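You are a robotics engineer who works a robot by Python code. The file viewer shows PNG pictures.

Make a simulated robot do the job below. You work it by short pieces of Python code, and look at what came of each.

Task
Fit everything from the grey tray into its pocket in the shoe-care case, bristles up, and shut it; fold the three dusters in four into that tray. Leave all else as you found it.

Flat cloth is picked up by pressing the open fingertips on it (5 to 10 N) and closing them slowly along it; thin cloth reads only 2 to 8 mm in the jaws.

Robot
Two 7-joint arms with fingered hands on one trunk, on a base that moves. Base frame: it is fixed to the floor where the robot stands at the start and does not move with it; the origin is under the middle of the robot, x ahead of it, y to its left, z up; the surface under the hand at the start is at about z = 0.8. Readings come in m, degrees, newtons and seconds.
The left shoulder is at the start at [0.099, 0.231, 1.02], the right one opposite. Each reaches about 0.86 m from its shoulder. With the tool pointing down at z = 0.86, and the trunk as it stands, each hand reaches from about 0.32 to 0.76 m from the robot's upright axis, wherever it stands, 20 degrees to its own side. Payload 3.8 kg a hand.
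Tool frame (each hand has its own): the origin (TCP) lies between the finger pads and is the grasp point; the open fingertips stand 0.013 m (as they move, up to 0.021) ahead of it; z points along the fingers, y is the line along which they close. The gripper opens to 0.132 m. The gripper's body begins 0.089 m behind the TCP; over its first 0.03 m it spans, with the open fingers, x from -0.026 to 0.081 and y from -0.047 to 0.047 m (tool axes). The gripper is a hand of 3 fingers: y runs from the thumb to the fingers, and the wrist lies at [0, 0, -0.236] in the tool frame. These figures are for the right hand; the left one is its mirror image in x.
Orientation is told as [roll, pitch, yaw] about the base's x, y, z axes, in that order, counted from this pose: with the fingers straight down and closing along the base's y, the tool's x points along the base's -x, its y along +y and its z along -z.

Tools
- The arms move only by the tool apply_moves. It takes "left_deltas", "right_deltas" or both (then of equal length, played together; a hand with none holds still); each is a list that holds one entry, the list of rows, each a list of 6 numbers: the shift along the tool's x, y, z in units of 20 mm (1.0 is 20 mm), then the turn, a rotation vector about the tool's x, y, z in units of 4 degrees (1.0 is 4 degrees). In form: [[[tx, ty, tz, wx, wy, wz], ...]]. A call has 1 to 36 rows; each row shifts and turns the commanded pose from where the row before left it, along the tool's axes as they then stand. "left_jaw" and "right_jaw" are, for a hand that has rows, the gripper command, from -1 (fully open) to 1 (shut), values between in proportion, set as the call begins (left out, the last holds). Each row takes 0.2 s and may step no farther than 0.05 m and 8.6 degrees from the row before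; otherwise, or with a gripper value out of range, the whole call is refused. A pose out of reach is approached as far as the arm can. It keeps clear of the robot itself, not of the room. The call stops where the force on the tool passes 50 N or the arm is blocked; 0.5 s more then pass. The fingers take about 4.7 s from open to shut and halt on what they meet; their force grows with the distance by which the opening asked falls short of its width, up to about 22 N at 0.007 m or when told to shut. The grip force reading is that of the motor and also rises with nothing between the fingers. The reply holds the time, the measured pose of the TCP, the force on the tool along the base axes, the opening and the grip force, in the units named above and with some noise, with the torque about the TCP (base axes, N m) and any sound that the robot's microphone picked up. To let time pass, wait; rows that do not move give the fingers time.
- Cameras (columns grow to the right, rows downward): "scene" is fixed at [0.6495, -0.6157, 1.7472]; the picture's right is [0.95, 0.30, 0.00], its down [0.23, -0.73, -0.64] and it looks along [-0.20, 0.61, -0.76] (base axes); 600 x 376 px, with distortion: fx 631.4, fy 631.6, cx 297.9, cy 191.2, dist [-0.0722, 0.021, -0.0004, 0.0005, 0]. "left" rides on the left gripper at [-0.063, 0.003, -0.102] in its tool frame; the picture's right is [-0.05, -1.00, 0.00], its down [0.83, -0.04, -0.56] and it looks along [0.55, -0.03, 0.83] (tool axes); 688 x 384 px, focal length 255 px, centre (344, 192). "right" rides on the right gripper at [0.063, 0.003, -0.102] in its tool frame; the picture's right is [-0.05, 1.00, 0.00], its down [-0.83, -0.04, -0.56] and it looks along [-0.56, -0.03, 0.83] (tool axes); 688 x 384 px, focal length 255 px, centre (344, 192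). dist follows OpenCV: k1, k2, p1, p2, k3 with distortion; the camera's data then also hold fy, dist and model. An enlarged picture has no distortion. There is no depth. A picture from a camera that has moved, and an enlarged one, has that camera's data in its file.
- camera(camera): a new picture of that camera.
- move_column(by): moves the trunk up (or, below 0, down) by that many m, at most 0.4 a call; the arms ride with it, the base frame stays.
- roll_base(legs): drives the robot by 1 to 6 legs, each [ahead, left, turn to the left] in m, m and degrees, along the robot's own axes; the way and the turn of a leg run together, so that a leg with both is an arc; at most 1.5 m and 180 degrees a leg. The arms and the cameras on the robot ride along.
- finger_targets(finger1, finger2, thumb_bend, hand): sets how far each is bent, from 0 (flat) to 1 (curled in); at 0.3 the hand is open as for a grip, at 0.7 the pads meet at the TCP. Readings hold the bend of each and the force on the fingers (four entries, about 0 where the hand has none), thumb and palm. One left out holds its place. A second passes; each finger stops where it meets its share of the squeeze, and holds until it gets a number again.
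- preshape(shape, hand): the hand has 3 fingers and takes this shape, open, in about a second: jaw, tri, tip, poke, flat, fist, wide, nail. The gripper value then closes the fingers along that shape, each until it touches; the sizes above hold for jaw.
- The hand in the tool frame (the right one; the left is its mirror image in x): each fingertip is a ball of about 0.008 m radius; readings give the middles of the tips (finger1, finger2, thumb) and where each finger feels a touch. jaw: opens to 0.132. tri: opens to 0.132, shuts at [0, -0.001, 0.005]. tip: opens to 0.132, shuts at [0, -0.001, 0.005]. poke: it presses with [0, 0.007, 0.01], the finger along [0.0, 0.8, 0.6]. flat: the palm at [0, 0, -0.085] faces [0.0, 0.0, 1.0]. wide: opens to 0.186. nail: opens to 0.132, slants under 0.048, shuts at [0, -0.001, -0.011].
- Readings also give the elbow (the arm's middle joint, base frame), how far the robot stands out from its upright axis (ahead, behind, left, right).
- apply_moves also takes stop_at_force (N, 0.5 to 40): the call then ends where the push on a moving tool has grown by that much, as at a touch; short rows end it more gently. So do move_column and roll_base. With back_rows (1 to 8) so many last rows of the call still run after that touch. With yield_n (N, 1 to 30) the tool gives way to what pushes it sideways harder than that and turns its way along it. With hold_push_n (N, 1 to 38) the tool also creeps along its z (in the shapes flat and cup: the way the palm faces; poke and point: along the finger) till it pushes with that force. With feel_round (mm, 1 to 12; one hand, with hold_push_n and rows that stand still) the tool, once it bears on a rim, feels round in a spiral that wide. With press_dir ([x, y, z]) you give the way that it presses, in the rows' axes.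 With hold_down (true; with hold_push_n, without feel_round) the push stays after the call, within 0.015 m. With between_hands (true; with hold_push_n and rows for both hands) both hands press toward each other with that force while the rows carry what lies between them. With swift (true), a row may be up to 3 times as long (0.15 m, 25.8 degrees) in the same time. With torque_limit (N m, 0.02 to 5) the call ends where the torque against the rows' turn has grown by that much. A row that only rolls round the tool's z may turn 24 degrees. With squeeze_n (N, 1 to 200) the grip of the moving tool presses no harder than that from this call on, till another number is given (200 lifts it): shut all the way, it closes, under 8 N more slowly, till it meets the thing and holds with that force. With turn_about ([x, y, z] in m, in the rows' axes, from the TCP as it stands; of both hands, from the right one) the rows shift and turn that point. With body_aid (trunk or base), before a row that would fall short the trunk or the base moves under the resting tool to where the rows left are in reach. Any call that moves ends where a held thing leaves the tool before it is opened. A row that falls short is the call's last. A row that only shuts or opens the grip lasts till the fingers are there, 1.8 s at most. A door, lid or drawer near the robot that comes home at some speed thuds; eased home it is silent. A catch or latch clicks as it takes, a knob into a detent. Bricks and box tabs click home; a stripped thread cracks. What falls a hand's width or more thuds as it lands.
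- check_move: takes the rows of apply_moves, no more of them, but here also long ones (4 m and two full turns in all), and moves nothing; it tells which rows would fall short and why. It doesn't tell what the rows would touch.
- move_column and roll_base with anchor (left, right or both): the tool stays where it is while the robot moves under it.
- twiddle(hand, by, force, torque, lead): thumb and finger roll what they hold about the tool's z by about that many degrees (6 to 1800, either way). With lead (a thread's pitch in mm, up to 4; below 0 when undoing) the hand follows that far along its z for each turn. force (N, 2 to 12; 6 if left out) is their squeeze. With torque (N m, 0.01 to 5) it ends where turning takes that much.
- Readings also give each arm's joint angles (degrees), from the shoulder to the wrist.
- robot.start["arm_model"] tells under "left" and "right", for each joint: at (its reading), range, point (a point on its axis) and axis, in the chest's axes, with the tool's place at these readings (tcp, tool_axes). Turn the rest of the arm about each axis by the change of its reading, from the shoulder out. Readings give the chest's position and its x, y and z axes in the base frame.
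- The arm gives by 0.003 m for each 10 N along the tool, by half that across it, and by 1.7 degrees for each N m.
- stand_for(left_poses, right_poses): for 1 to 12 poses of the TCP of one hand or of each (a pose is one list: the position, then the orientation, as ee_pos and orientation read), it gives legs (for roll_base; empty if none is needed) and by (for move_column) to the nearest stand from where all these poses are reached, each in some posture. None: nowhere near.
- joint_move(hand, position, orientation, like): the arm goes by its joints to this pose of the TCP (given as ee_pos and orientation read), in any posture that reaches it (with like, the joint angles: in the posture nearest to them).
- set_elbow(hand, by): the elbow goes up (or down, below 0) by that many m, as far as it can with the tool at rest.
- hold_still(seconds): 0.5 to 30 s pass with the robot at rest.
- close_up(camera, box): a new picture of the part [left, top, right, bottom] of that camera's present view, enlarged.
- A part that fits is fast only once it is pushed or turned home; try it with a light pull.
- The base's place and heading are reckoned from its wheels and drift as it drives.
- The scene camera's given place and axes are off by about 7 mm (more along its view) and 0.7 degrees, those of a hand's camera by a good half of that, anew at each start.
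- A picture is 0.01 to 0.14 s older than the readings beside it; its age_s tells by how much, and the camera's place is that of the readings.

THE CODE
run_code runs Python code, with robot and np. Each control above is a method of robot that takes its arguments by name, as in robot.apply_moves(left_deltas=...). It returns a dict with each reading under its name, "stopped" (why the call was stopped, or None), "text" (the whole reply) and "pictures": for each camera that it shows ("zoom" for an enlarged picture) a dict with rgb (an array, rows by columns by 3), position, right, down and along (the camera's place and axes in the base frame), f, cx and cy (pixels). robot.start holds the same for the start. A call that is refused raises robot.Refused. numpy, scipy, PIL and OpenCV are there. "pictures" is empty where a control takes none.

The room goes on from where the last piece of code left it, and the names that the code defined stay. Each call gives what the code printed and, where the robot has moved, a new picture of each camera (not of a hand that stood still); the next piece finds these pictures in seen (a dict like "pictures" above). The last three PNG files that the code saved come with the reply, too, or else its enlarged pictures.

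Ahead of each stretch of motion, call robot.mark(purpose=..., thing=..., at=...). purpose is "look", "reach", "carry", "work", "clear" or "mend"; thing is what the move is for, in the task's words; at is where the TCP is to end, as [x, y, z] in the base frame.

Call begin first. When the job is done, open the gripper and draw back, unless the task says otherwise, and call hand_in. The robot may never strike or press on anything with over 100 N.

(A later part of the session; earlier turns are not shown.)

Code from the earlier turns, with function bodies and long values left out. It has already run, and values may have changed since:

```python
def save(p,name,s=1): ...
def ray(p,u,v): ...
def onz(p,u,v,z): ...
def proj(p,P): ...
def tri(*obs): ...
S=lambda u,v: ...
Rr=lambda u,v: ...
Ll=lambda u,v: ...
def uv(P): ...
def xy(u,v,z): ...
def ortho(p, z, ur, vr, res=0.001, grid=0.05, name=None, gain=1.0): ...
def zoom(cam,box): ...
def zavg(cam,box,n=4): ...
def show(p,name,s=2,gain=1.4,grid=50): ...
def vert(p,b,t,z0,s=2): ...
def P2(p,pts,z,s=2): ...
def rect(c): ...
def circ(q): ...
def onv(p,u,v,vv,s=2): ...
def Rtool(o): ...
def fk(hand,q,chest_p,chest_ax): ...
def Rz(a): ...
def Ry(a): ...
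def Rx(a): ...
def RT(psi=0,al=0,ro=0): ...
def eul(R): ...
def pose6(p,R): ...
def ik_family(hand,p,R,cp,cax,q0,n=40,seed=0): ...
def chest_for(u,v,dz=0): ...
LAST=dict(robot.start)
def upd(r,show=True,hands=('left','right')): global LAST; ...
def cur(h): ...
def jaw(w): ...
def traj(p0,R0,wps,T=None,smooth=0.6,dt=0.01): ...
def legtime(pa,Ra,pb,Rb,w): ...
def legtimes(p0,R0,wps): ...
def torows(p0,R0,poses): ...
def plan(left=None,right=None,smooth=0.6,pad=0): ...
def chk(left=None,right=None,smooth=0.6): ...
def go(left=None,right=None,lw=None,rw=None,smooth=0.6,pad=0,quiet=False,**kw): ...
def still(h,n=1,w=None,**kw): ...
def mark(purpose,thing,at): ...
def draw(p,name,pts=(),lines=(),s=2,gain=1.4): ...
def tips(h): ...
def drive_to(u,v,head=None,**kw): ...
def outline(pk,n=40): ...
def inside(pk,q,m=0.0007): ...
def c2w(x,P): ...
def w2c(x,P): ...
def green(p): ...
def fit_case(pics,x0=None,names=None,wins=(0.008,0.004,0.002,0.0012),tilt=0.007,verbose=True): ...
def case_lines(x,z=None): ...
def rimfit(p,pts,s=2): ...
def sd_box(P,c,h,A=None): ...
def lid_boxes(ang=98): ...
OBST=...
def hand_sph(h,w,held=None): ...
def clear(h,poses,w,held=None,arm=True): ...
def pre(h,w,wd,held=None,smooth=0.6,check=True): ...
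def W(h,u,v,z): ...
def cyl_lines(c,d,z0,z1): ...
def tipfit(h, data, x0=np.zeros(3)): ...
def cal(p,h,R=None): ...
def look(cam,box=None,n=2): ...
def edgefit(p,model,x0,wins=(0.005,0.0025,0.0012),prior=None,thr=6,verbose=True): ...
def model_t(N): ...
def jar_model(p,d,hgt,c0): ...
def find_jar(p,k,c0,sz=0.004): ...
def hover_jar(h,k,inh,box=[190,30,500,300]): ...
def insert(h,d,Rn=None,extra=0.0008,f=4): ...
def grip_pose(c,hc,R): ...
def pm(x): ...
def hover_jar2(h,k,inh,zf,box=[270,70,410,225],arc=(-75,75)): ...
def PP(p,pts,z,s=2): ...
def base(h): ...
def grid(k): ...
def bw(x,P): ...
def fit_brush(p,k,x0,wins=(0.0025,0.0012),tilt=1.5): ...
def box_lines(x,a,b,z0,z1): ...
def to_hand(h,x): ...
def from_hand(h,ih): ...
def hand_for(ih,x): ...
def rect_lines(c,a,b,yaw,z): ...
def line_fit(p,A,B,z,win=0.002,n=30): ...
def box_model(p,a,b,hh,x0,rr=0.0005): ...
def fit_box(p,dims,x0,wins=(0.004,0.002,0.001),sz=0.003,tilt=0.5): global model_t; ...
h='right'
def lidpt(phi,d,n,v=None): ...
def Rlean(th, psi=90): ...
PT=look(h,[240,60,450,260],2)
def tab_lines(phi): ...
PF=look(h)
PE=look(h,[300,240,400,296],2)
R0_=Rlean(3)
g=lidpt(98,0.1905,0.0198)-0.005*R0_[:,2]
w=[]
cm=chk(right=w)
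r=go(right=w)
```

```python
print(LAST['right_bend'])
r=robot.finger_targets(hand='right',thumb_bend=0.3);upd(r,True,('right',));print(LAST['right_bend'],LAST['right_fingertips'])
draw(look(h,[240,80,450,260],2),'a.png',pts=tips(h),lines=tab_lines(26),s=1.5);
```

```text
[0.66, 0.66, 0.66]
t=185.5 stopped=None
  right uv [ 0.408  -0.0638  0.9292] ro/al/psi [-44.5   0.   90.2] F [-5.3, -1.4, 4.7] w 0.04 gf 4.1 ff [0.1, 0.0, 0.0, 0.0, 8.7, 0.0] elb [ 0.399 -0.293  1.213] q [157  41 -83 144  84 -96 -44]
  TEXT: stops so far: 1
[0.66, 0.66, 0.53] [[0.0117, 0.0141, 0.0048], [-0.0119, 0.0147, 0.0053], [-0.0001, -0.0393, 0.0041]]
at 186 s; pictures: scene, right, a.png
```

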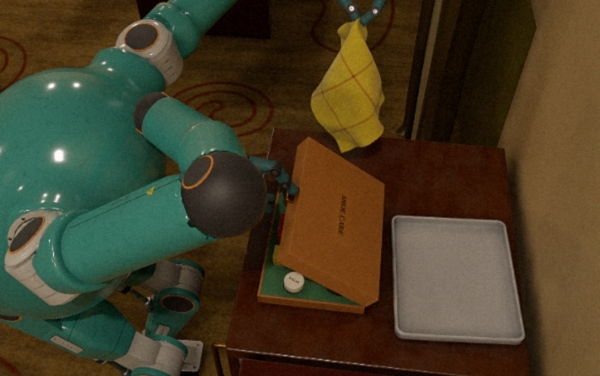

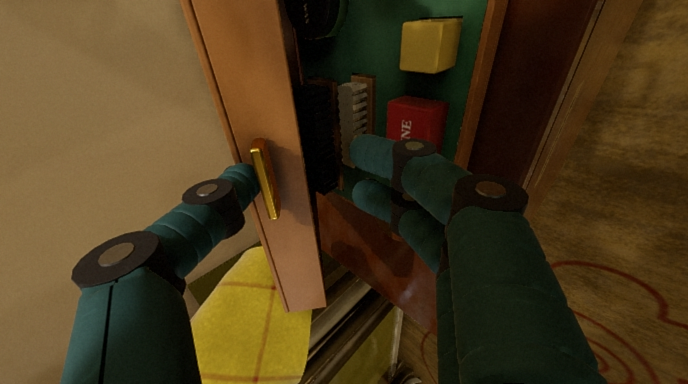

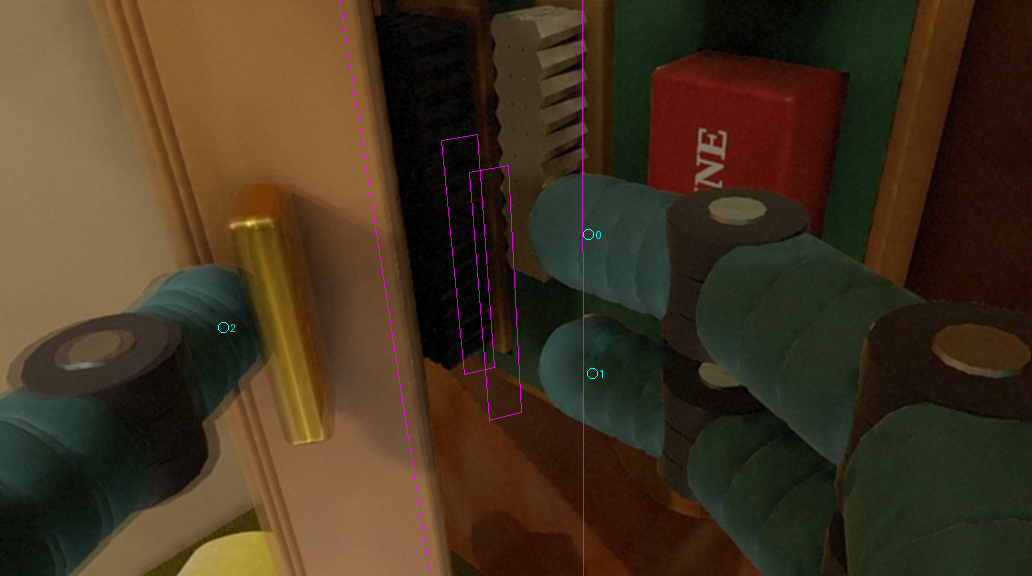

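```python
p_,R_=cur(h);dh=uv(lidpt(34,1,0)-lidpt(34,0,0))
def press_pose(ph,th,gap=0.0,d=0.16):
    Rn=Rlean(th);return lidpt(ph,d,0.0335+0.008+gap)-Rn@np.array([0,0.0145,0.005]),Rn
pp,Rn=press_pose(34,8,0.012)
w=[(p_+xy(*(dh*0.02)),R_,0.05),(lidpt(34,0.205,0.065),Rlean(24),0.08),(pp,Rn,0.08)]
cm=chk(right=w);assert 'every row' in cm['text']
mark('reach','lid of the shoe-care case',pp)
r=go(right=w,rw=0.013,smooth=0.4)
draw(look('left',[250,0,500,140]),'c.png',s=1.3,lines=tab_lines(34));show(look('scene',[240,110,440,330]),'b.png',s=1.3);
```

```text
14 rows: every row is in reach
right fingertips at the last pose, as now bent (base frame): [[0.483, 0.012, 0.954], [0.477, 0.035, 0.954], [0.544, 0.035, 0.963]]
t=186.9 stopped=None
  right uv [ 0.4022 -0.0637  0.9334] ro/al/psi [-44.    0.3  89.9] F [0.2, 0.3, -0.2] w 0.0177 gf 0.4 ff [0.0, 0.0, 0.1, 0.0, 0.1, 0.0] elb [ 0.443 -0.279  1.132] q [ 140   36  -67  144   83 -115  -46]
  TEXT: right hand out of reach, approached as far as the arm can: row 3 (row 3: joint 4, 6 at its end (1 is at the shoulder); short by 0.008 m and 0.0 degrees) | right joints allow a turn about the tool's z of: [210.0, -120.0] | heard: thud | stops so far: 1
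at 187 s; pictures: scene, right, c.png, b.png
```

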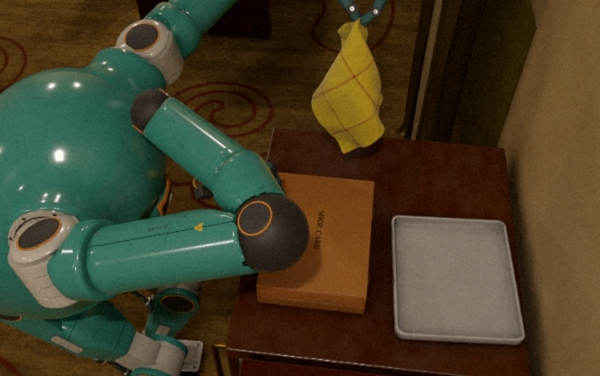

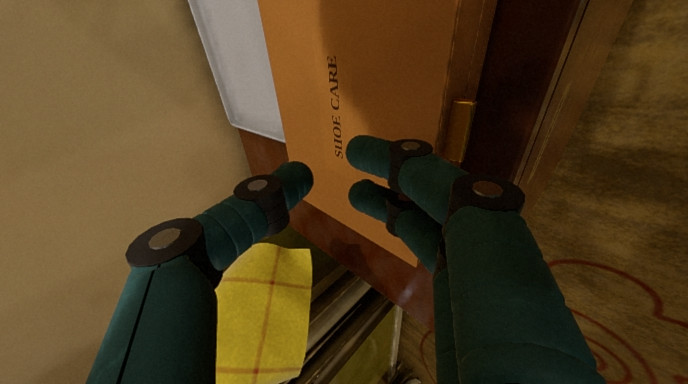

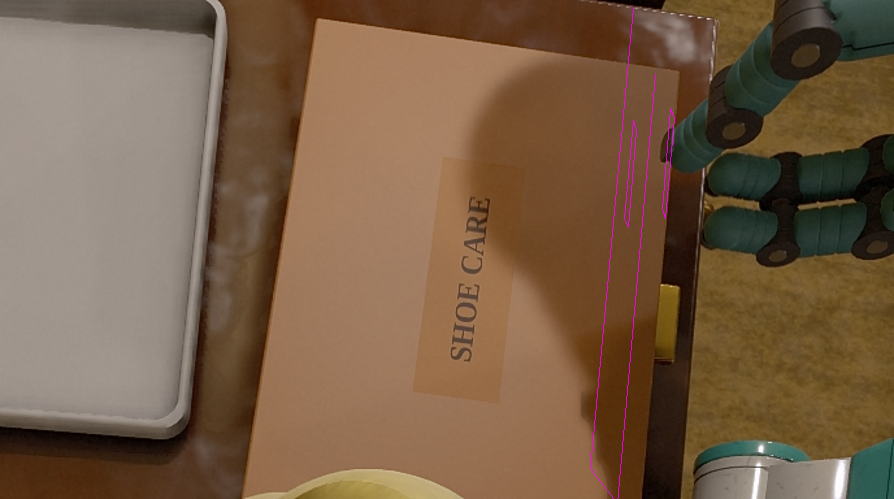

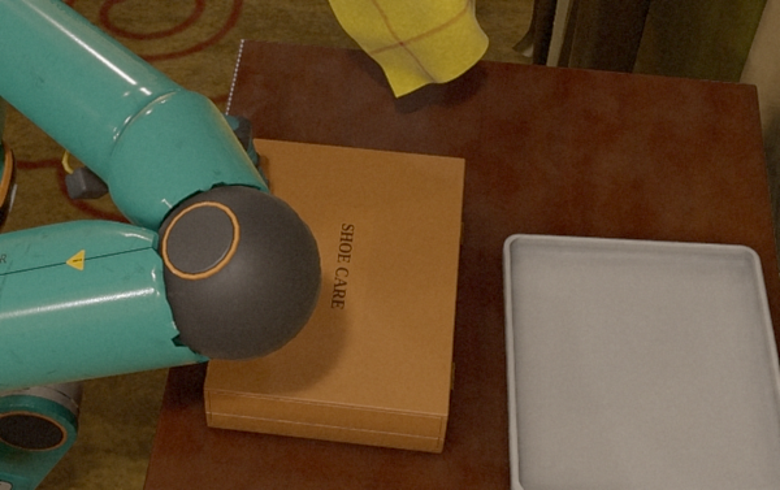

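```python
ZS=look('scene',[250,265,380,325],3);show(ZS,'a.png',s=1.8,gain=1.7)
print('corners',P2(ZS,[(0,0)],0.8)[0] if False else '')
show(look('right',[400,0,560,280],2),'b.png',s=1.5,gain=2.0)
SC=look('scene',[290,0,420,170],3);show(SC,'c.png',s=2.4)
```

```text
corners
at 187 s; pictures: a.png, b.png, c.png
```

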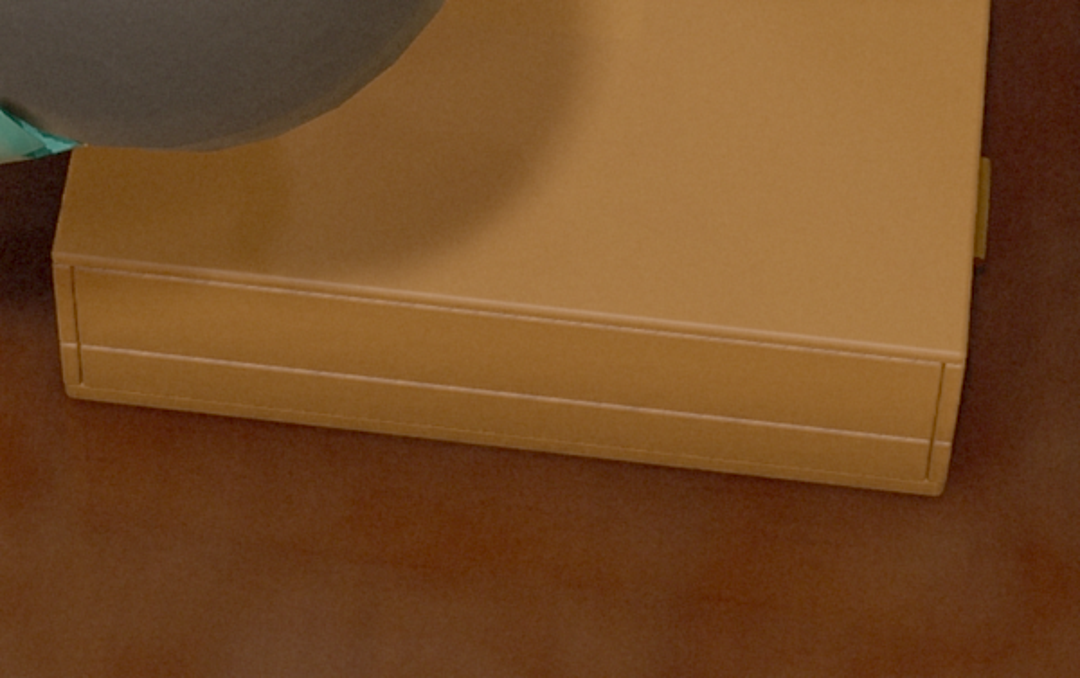

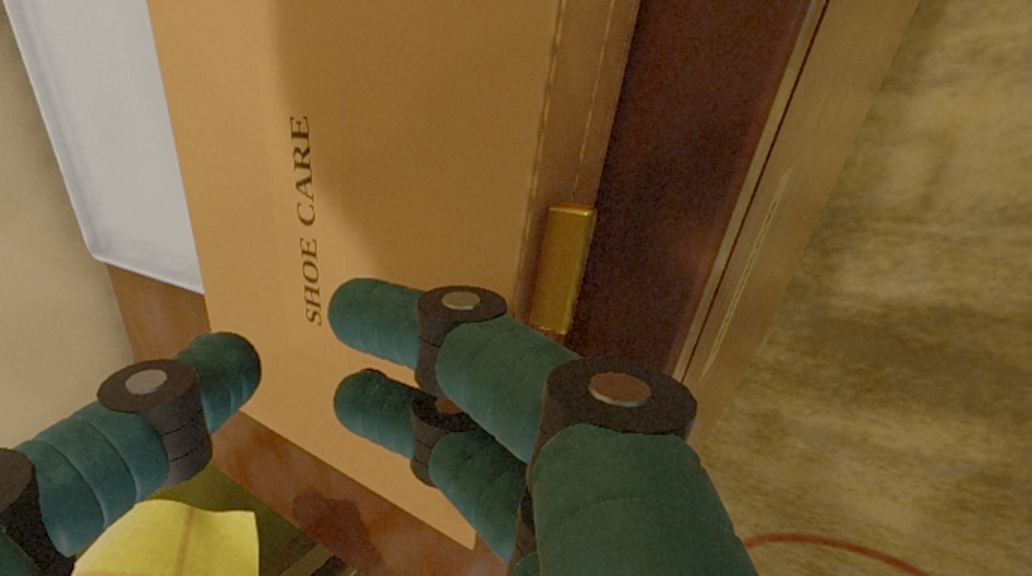

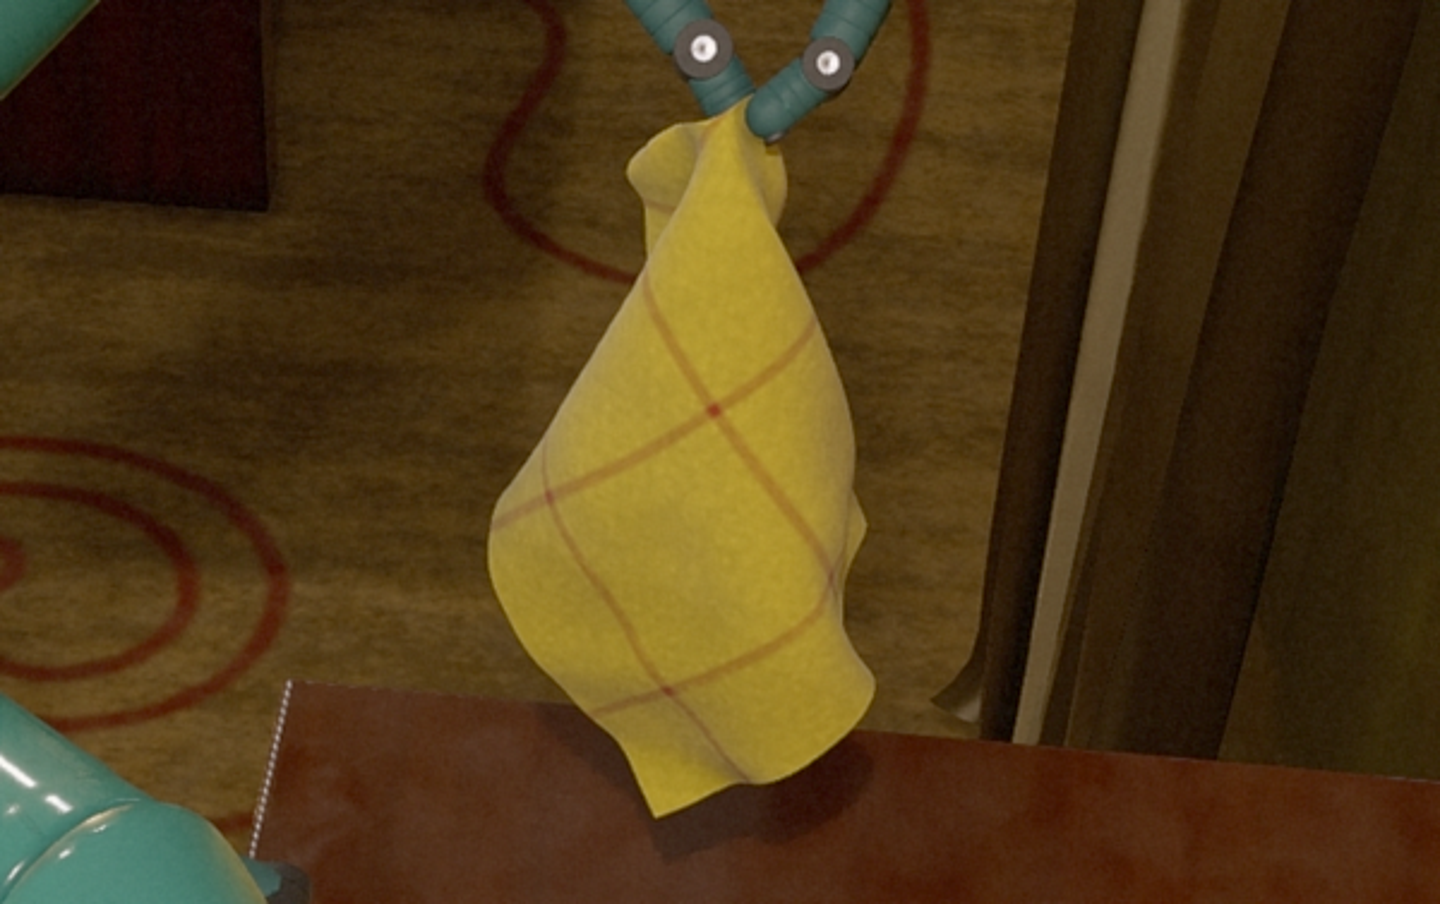

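```python
OBST['lid']=[(np.array([0.48,-0.059,0.828]),np.array([0.091,0.126,0.028]),None)]
def RH(h,beta,pitch,roll=0):
    "fingers point along heading beta, pitch down from level; camera on top"
    R=RT(beta-180,90-pitch) if h=='right' else RT(beta,-(90-pitch))
    return R@Rz(roll)
wr=[(xy(0.45,-0.13,0.97),Rlean(20,65)),(xy(0.52,-0.20,1.0),RT(-30,20),0.18,42),(xy(0.52,-0.16,0.99),RH('right',62,20),0.18,42)]
wl=[(xy(0.55,0.16,1.16),RT(-65,-38)),(xy(0.59,0.10,1.175),RT(-20,-32)),(xy(0.62,0.05,1.175),RT(15,-28))]
cm=chk(left=wl,right=wr)
```

```text
32 rows: every row is in reach
left fingertips at the last pose, as now bent (base frame): [[0.612, 0.17, 1.176], [0.591, 0.161, 1.167], [0.606, 0.156, 1.172]]
right fingertips at the last pose, as now bent (base frame): [[0.556, -0.059, 1.0], [0.554, -0.066, 0.977], [0.525, -0.054, 0.989]]
at 187 s; pictures: scene
```

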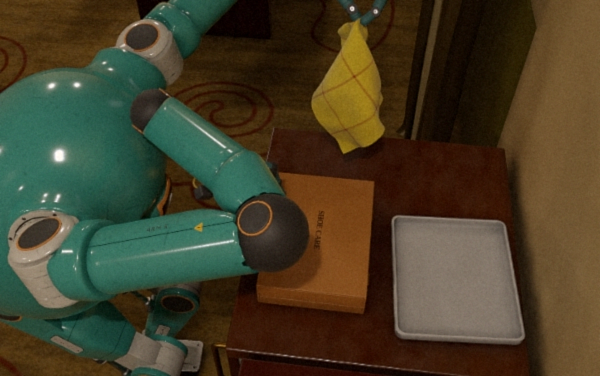

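```python
wl=[(xy(0.55,0.16,1.17),RT(-65,-38)),(xy(0.59,0.10,1.19),RT(-20,-32)),(xy(0.62,0.05,1.19),RT(15,-28))]
mark('reach','yellow duster',xy(0.57,-0.02,0.96))
r=go(left=wl,right=wr,rw=0.04);print(LAST['left_fingertips'])
PR=look('right',None,2);show(PR,'a.png',s=2);SC=look('scene',[340,0,500,220],2);show(SC,'c.png',s=2.2)
```

```text
t=193.8 stopped=None
  left uv [0.6208 0.0506 1.1902] ro/al/psi [ -0.2 -28.2  15.2] F [-0.9, 0.4, 0.0] w 0.0 gf 14.9 ff [0.1, 0.0, 0.1, 0.0, 0.1, 0.0] elb [0.382 0.233 1.231] q [159  47 -73  65 -89 112 -24]
  right uv [ 0.5203 -0.1592  0.9897] ro/al/psi [  -0.2   70.1 -117.7] F [0.2, -0.1, 0.0] w 0.0398 gf 0.1 ff [0.0, 0.1, 0.0, 0.0, 0.0, 0.1] elb [ 0.221 -0.58   1.092] q [115 107 -75 135 133 -16  60]
  TEXT: left joints allow a turn about the tool's z of: [140.0, -190.0] | right joints allow a turn about the tool's z of: [110.0, -230.0] | stops so far: 1
[[-0.0114, 0.0037, 0.0058], [0.012, 0.0029, 0.0021], [0.0004, -0.007, 0.0043]]
at 195 s; pictures: scene, right, left, a.png, c.png
```

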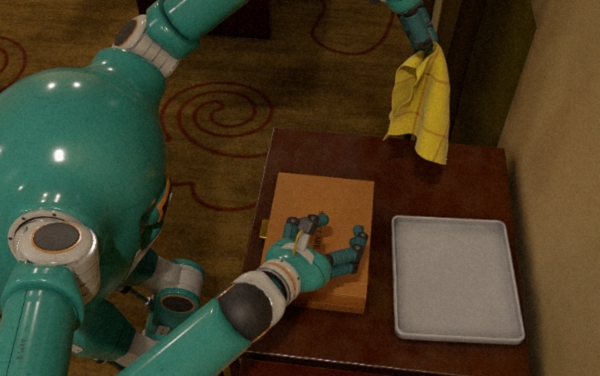

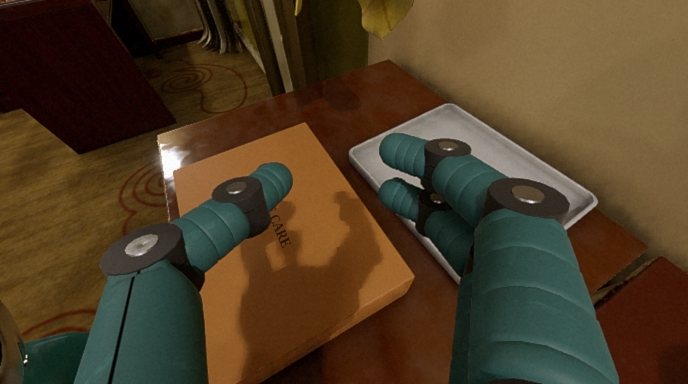

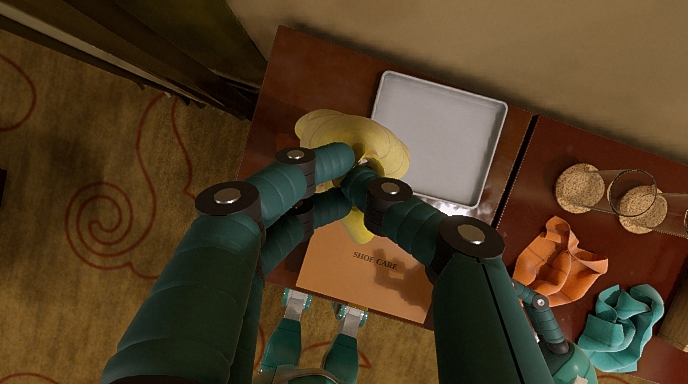

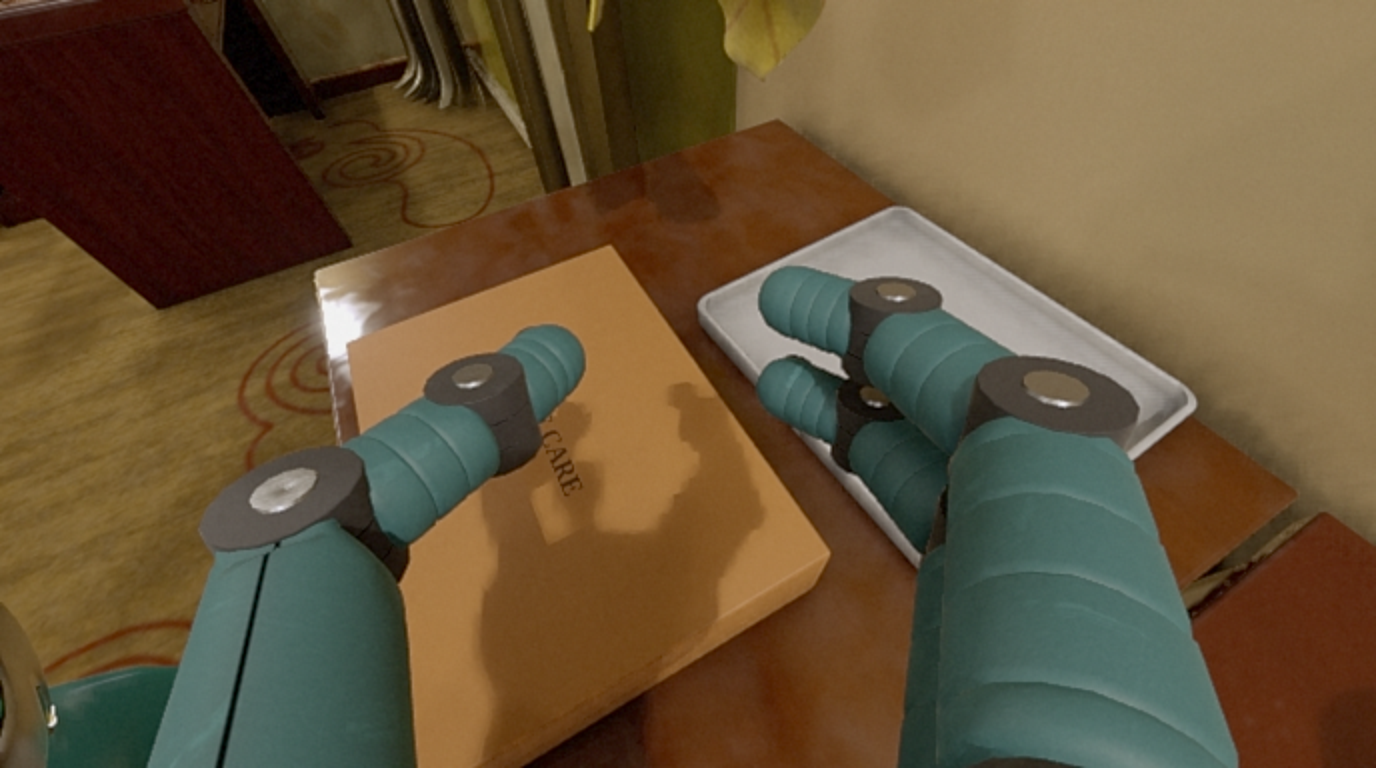

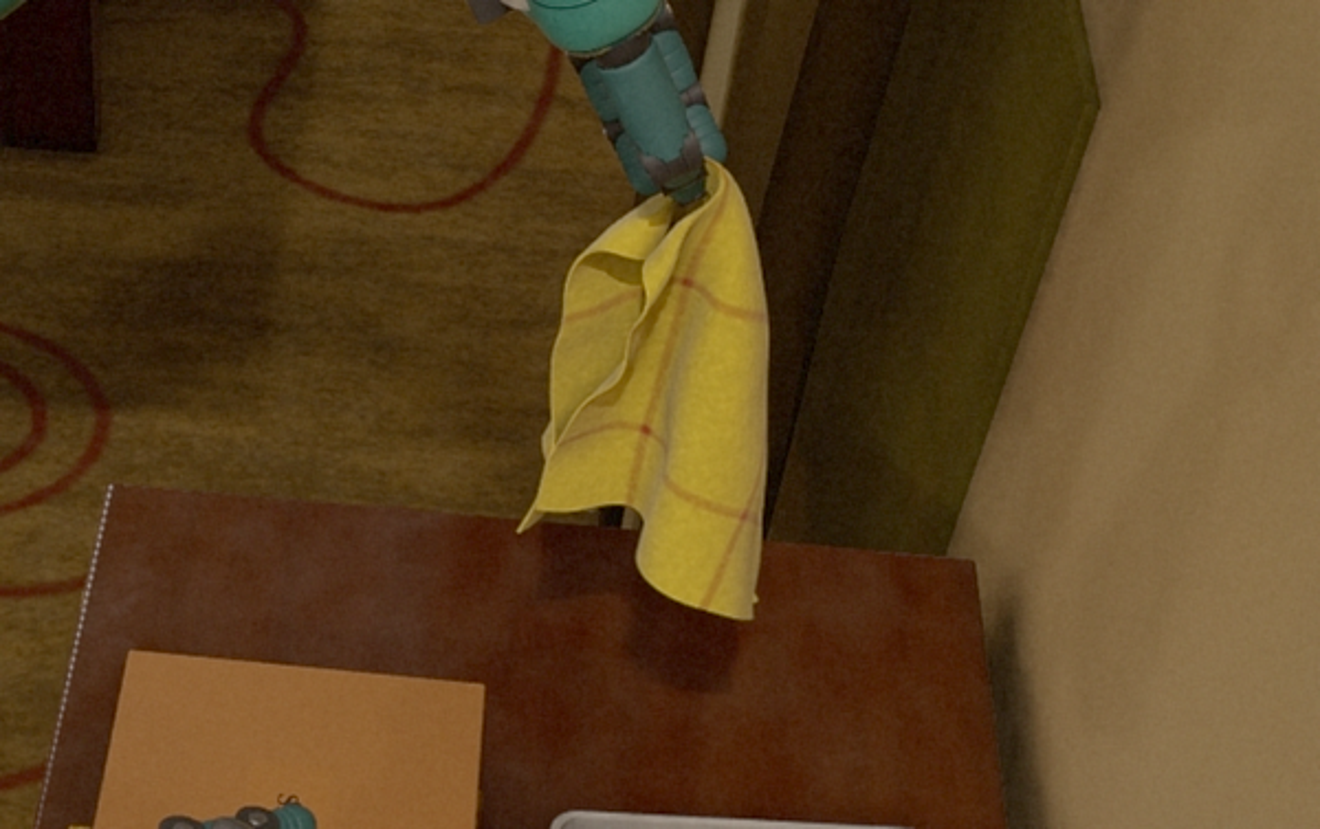

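```python
PR=look('right',[265,0,425,60],2);show(PR,'a.png',s=1.6);SC=look('scene',[375,85,455,170],3);show(SC,'c.png',s=2)
PL=look('left',[285,95,425,250],2);show(PL,'b.png',s=1.5)
```

```text
at 196 s; pictures: a.png, c.png, b.png
```

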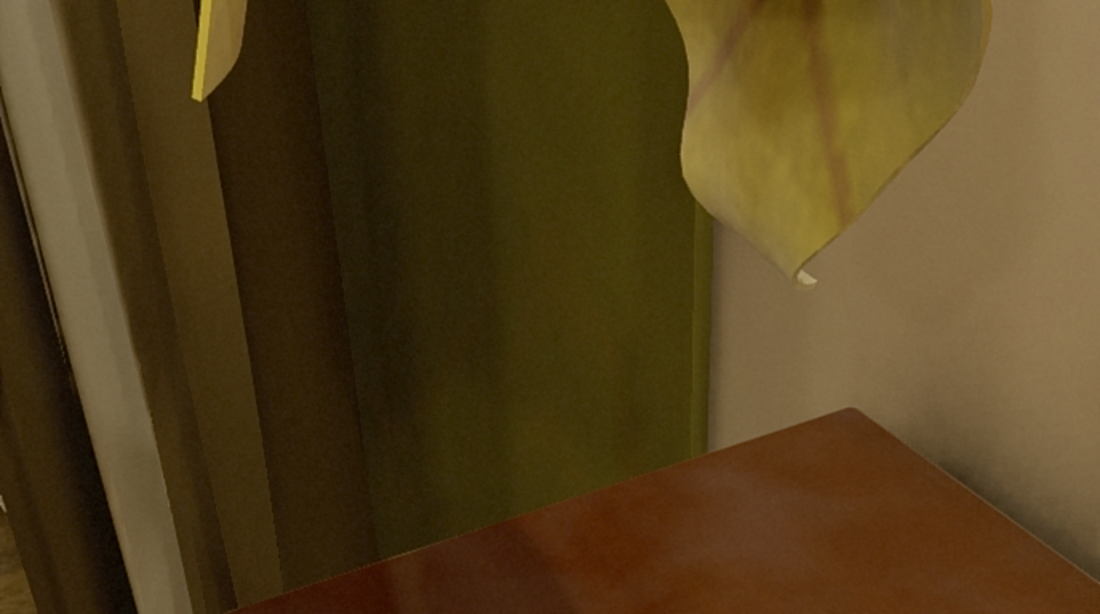

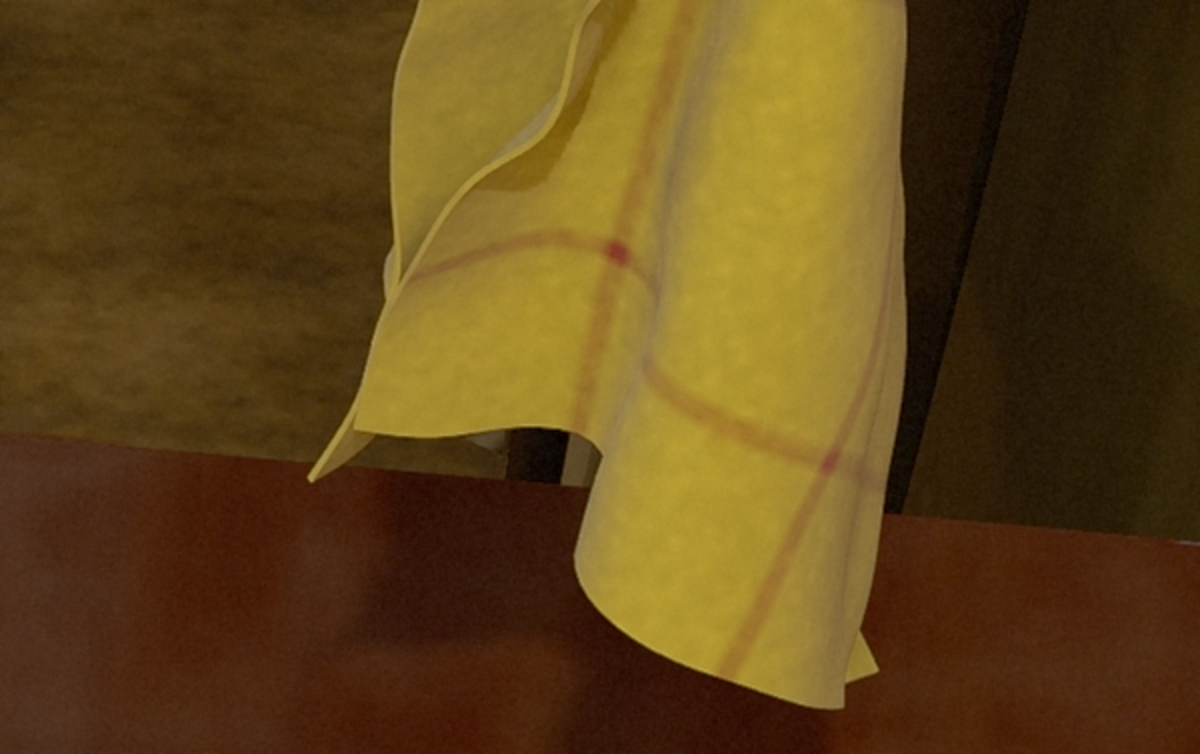

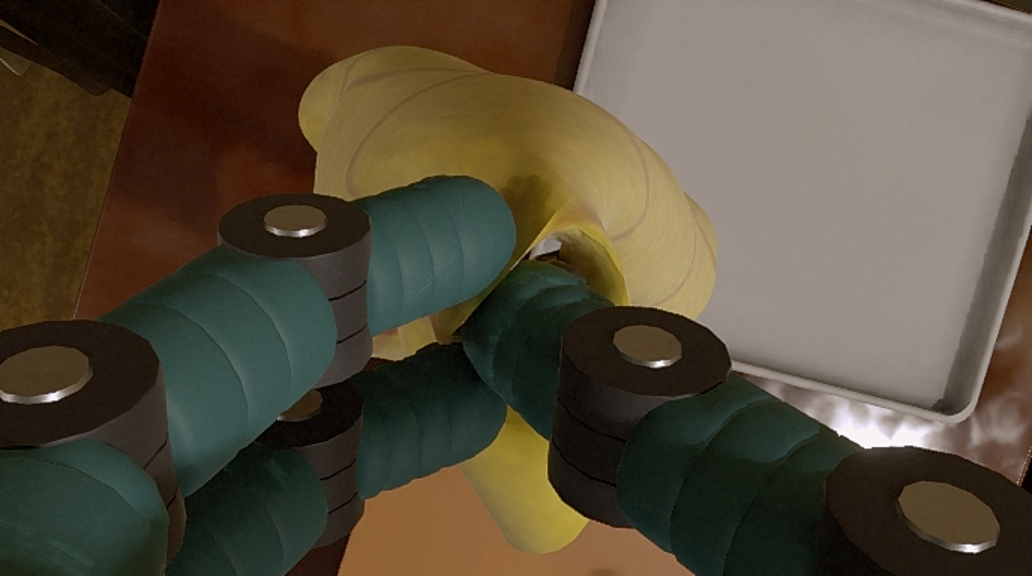

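```python
SOFF=np.array([0.0055,-0.003,0.0]) # scene frame -> right arm frame
def sc(p,off=SOFF):
    q=dict(p);q['position']=np.array(p['position'])+xy(*off);return q
for q in ((309,483),(355,430)):
    X,e=tri((PR,197/1.6,100/1.6),(sc(SC),q[0]/2,q[1]/2));print(q,uv(X),e,'from pinch',np.linalg.norm(X-cur('left')[0]))
X,e=tri((PR,817/1.6,283/1.6),(sc(SC),879/2,671/2));print('D',uv(X),e,np.linalg.norm(X-cur('left')[0]))
pin=cur('left')[0]+0.005*cur('left')[1][:,2]
for nm,q,L in (('A',(355,430),0.229),('cross',(618,253),0.18),('edge stripe',(410,275),0.186),('bottom stripe',(580,430),0.225)):
    o,d=ray(sc(SC),q[0]/2,q[1]/2);b=(pin-o)@d;D=L*L-(np.linalg.norm(pin-o)**2-b*b)
    print(nm,[uv(o+d*(b+s*np.sqrt(max(D,0)))) for s in (1,)],round(float(np.sqrt(np.linalg.norm(pin-o)**2-b*b)),3))
show(PL,'b.png',s=0.3);
```

```text
(309, 483) [0.5791 0.0406 0.988 ] [0.0003, 0.0003] from pinch 0.20671410786206998
(355, 430) [0.5876 0.0656 0.9792] [0.0001, 0.0001] from pinch 0.21414216125074154
D [0.6986 0.0615 0.9283] [0.0009, 0.0009] 0.2734182107857616
A [array([0.5889, 0.0836, 0.9617])] 0.145
cross [array([0.6342, 0.0889, 1.0101])] 0.105
edge stripe [array([0.5949, 0.0834, 1.0048])] 0.117
bottom stripe [array([0.6333, 0.087 , 0.9639])] 0.135
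at 196 s; pictures: b.png
```

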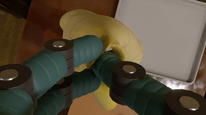

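```python
S=look('scene'); Rr=look('right'); Ll=look('left')
show(S,'s.png',s=2); show(Rr,'r.png',s=2); show(Ll,'l.png',s=2)
print(uv(cur('left')[0]), uv(cur('right')[0]))
```

```text
[0.6208 0.0506 1.1902] [ 0.5203 -0.1592  0.9897]
at 196 s; pictures: s.png, r.png, l.png
```

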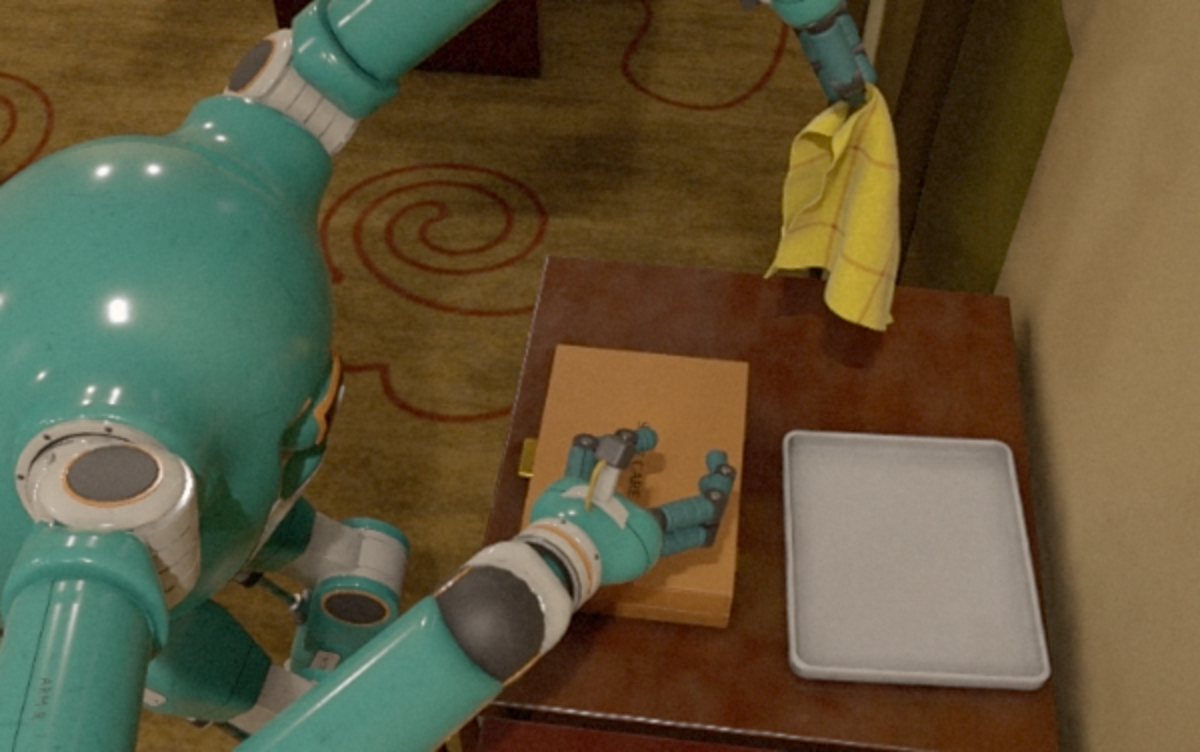

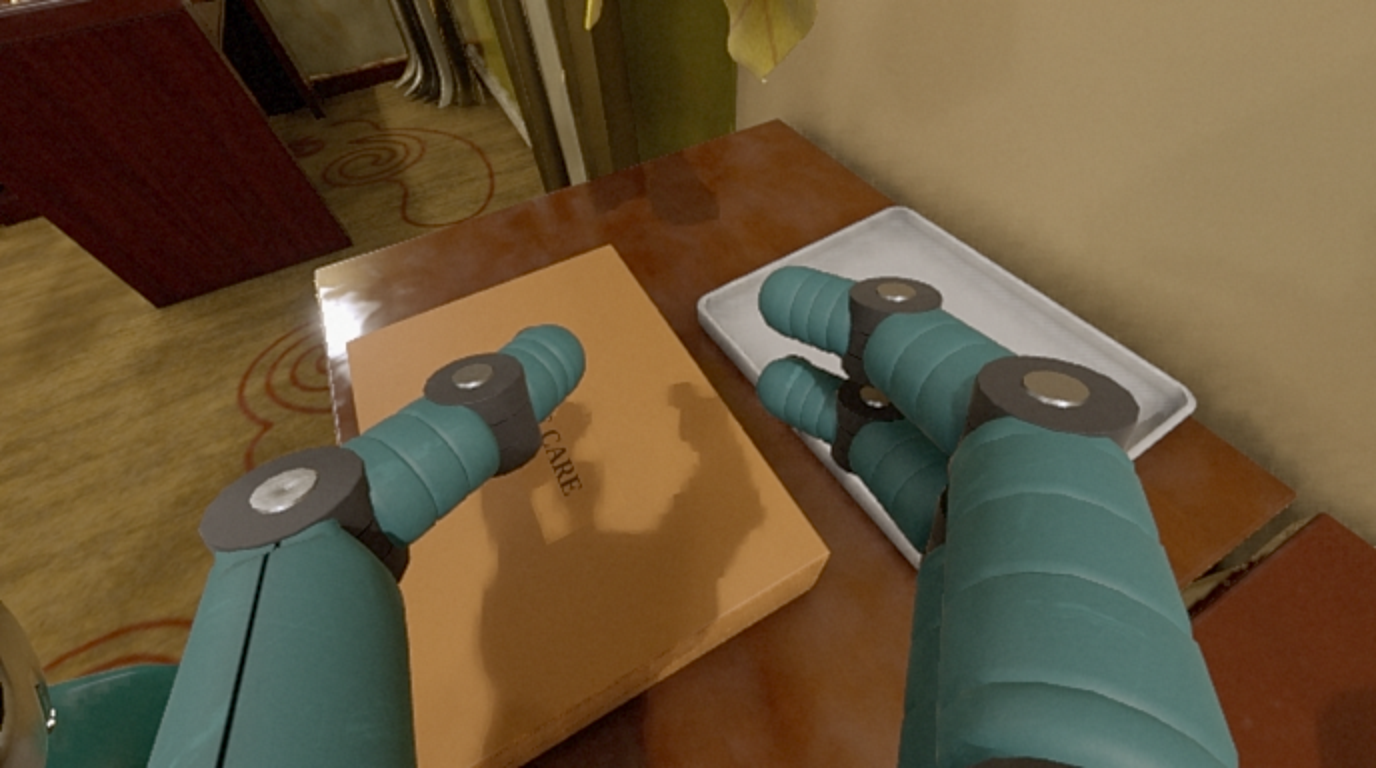

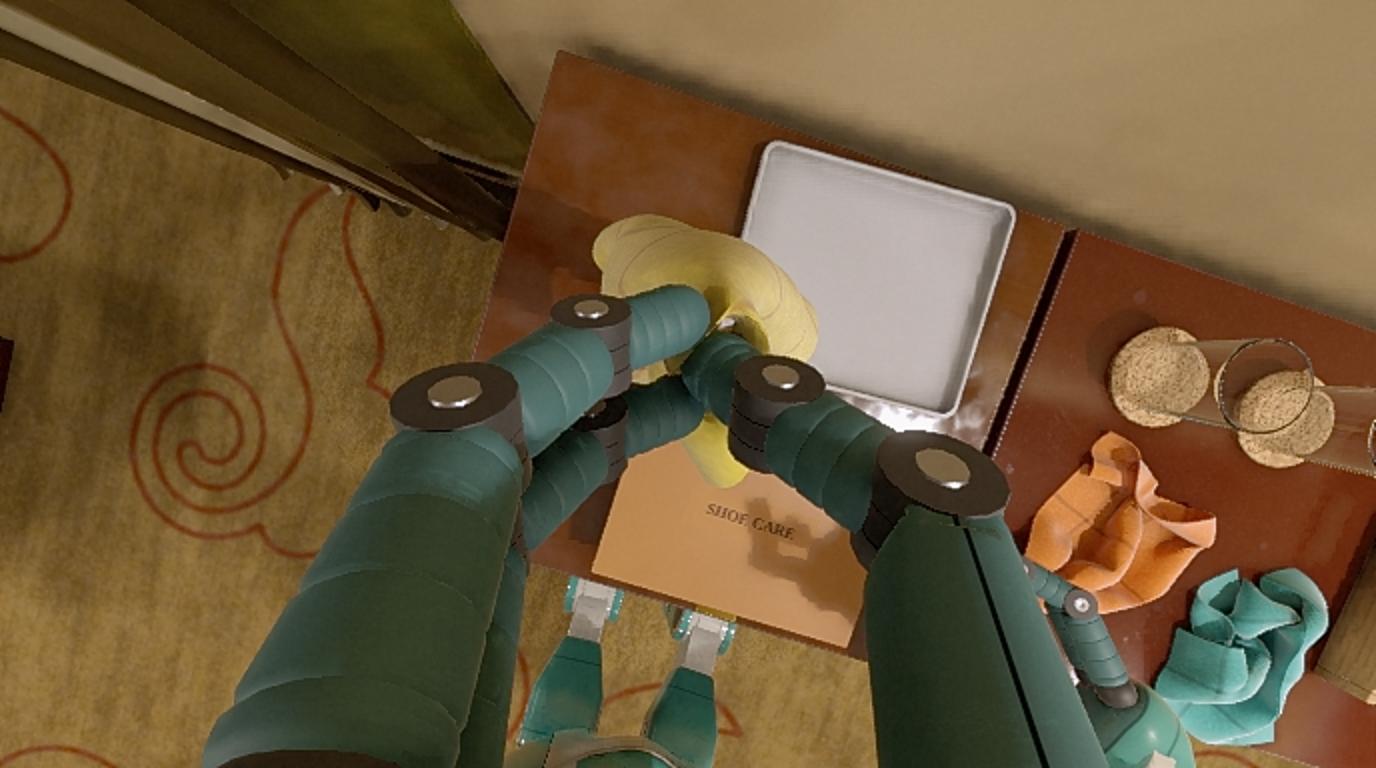

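```python
ZS=look('scene',[350,30,490,175],n=3)
print(ZS['rgb'].shape)
show(ZS,'zs.png',s=1.5)
ZR=look('right',[260,0,440,70],n=3);print(ZR['rgb'].shape)
show(ZR,'zr.png',s=1.5)
ZL=look('left',[280,90,440,260],n=3);print(ZL['rgb'].shape)
show(ZL,'zl.png',s=1.5)
```

```text
(377, 600, 3)
(384, 688, 3)
(384, 688, 3)
at 196 s; pictures: zs.png, zr.png, zl.png
```

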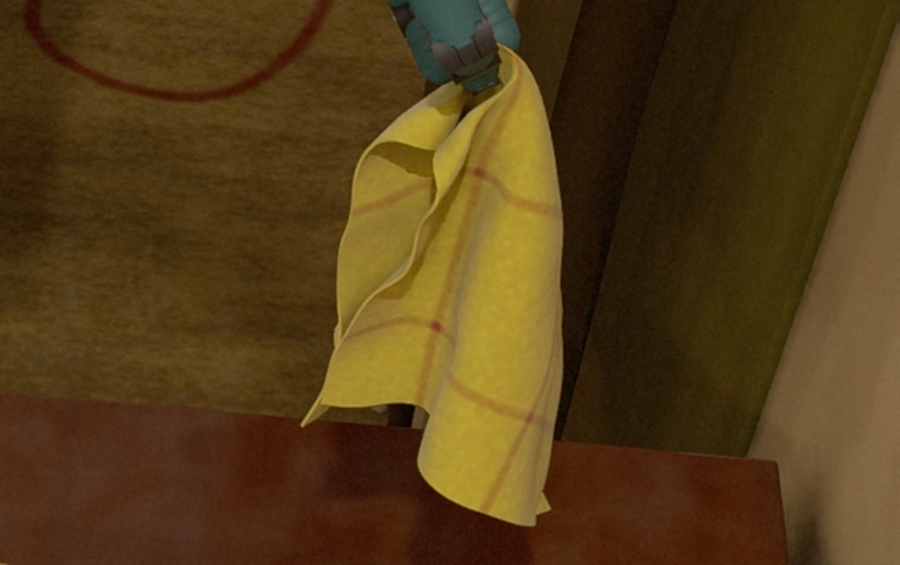

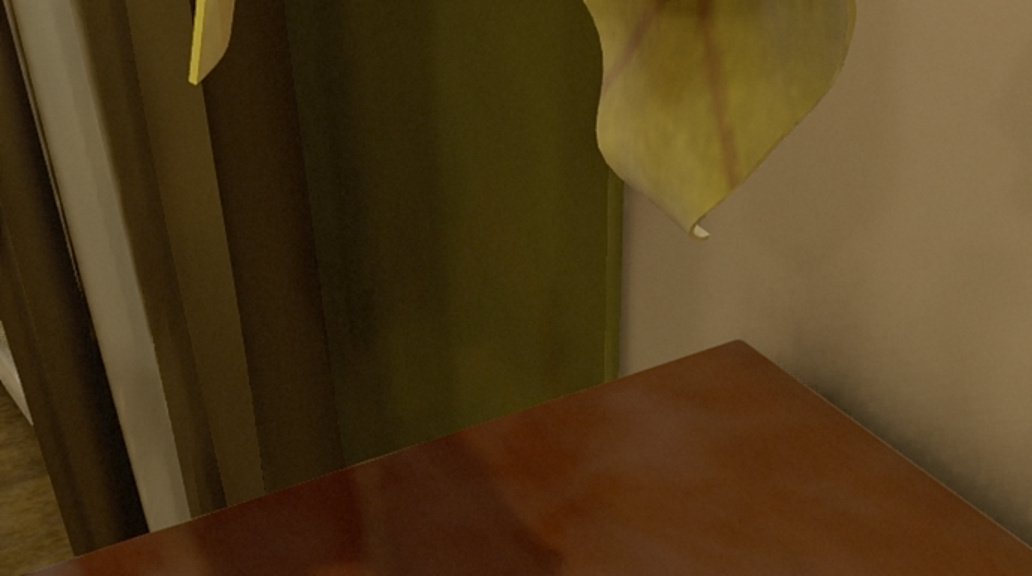

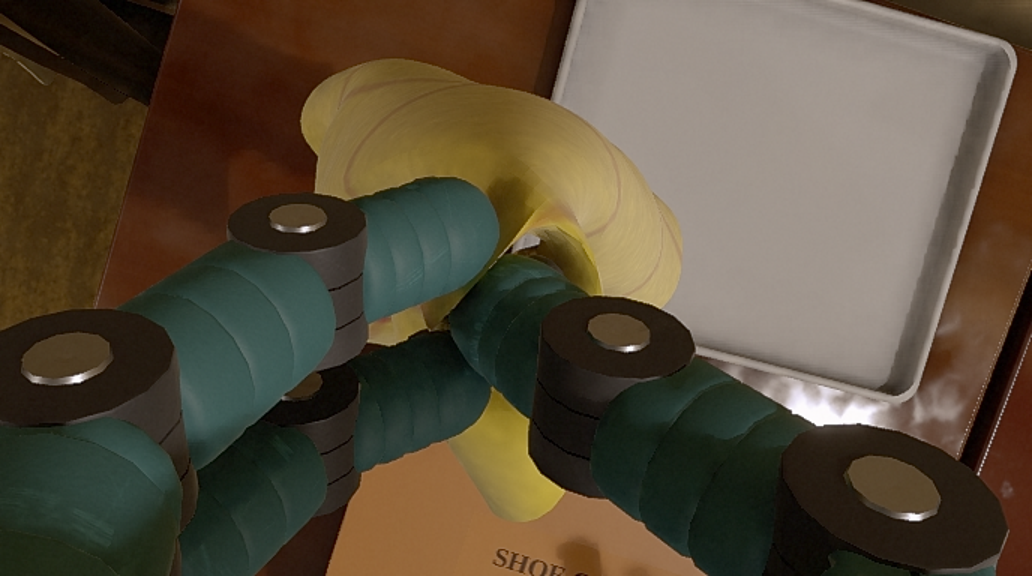

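```python
S0=sc(ZS)
for px in ((303,426),(324,402)):
    o,d=ray(S0,px[0]/1.5,px[1]/1.5)
    print([np.round(uv(o+d*(z-o[2])/d[2]),3).tolist() for z in (0.98,1.0,1.02,1.04,1.06)])
print(tri((S0,303/1.5,426/1.5),(ZR,193/1.5,82/1.5)), uv(tri((S0,303/1.5,426/1.5),(ZR,193/1.5,82/1.5))[0]))
wp=[(xy(0.535,-0.095,1.02),RH('right',62,-5),0.12)]
cm=chk(right=wp)
print(LAST['right_joint angles'],uv(LAST['right_elbow']))
```

```text
[[0.58, 0.05, 0.98], [0.579, 0.03, 1.0], [0.578, 0.009, 1.02], [0.576, -0.011, 1.04], [0.575, -0.031, 1.06]]
[[0.589, 0.066, 0.98], [0.587, 0.046, 1.0], [0.586, 0.025, 1.02], [0.584, 0.004, 1.04], [0.583, -0.016, 1.06]]
(array([0.5626, 0.146 , 0.9876]), [0.0002, 0.0002]) [0.5797 0.042  0.9876]
7 rows: every row is in reach
right fingertips at the last pose, as now bent (base frame): [[0.572, -0.002, 1.033], [0.573, 0.0, 1.009], [0.518, 0.015, 1.021]]
[114.7, 107.0, -74.8, 134.8, 133.1, -16.3, 59.9] [ 0.2209 -0.5804  1.092 ]
at 196 s; pictures: scene
```

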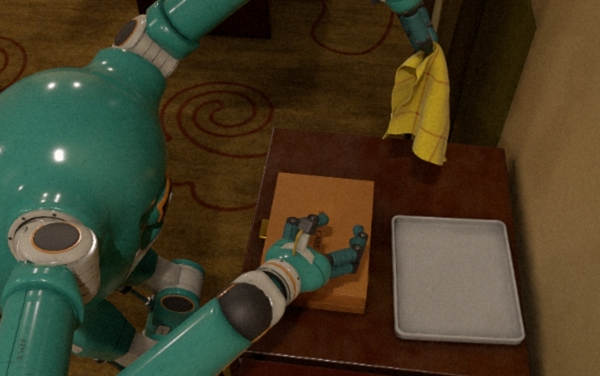

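```python
mark('reach','yellow duster',wp[0][0])
r=go(right=wp)
R1=look('right');ZS=look('scene',[350,30,490,175],n=3)
show(R1,'r.png',s=2);show(ZS,'zs.png',s=1.5)
```

```text
t=197.7 stopped=None
  right uv [ 0.5354 -0.0954  1.0203] ro/al/psi [-179.1   85.    62.6] F [0.1, 0.3, 0.2] w 0.0398 gf 0.1 ff [0.0, 0.1, 0.0, 0.1, 0.0, 0.0] elb [ 0.286 -0.568  0.995] q [ 76  87 -40 136 147   8  33]
  TEXT: right joints allow a turn about the tool's z of: [150.0, -250.0] | stops so far: 1
at 198 s; pictures: scene, right, r.png, zs.png
```

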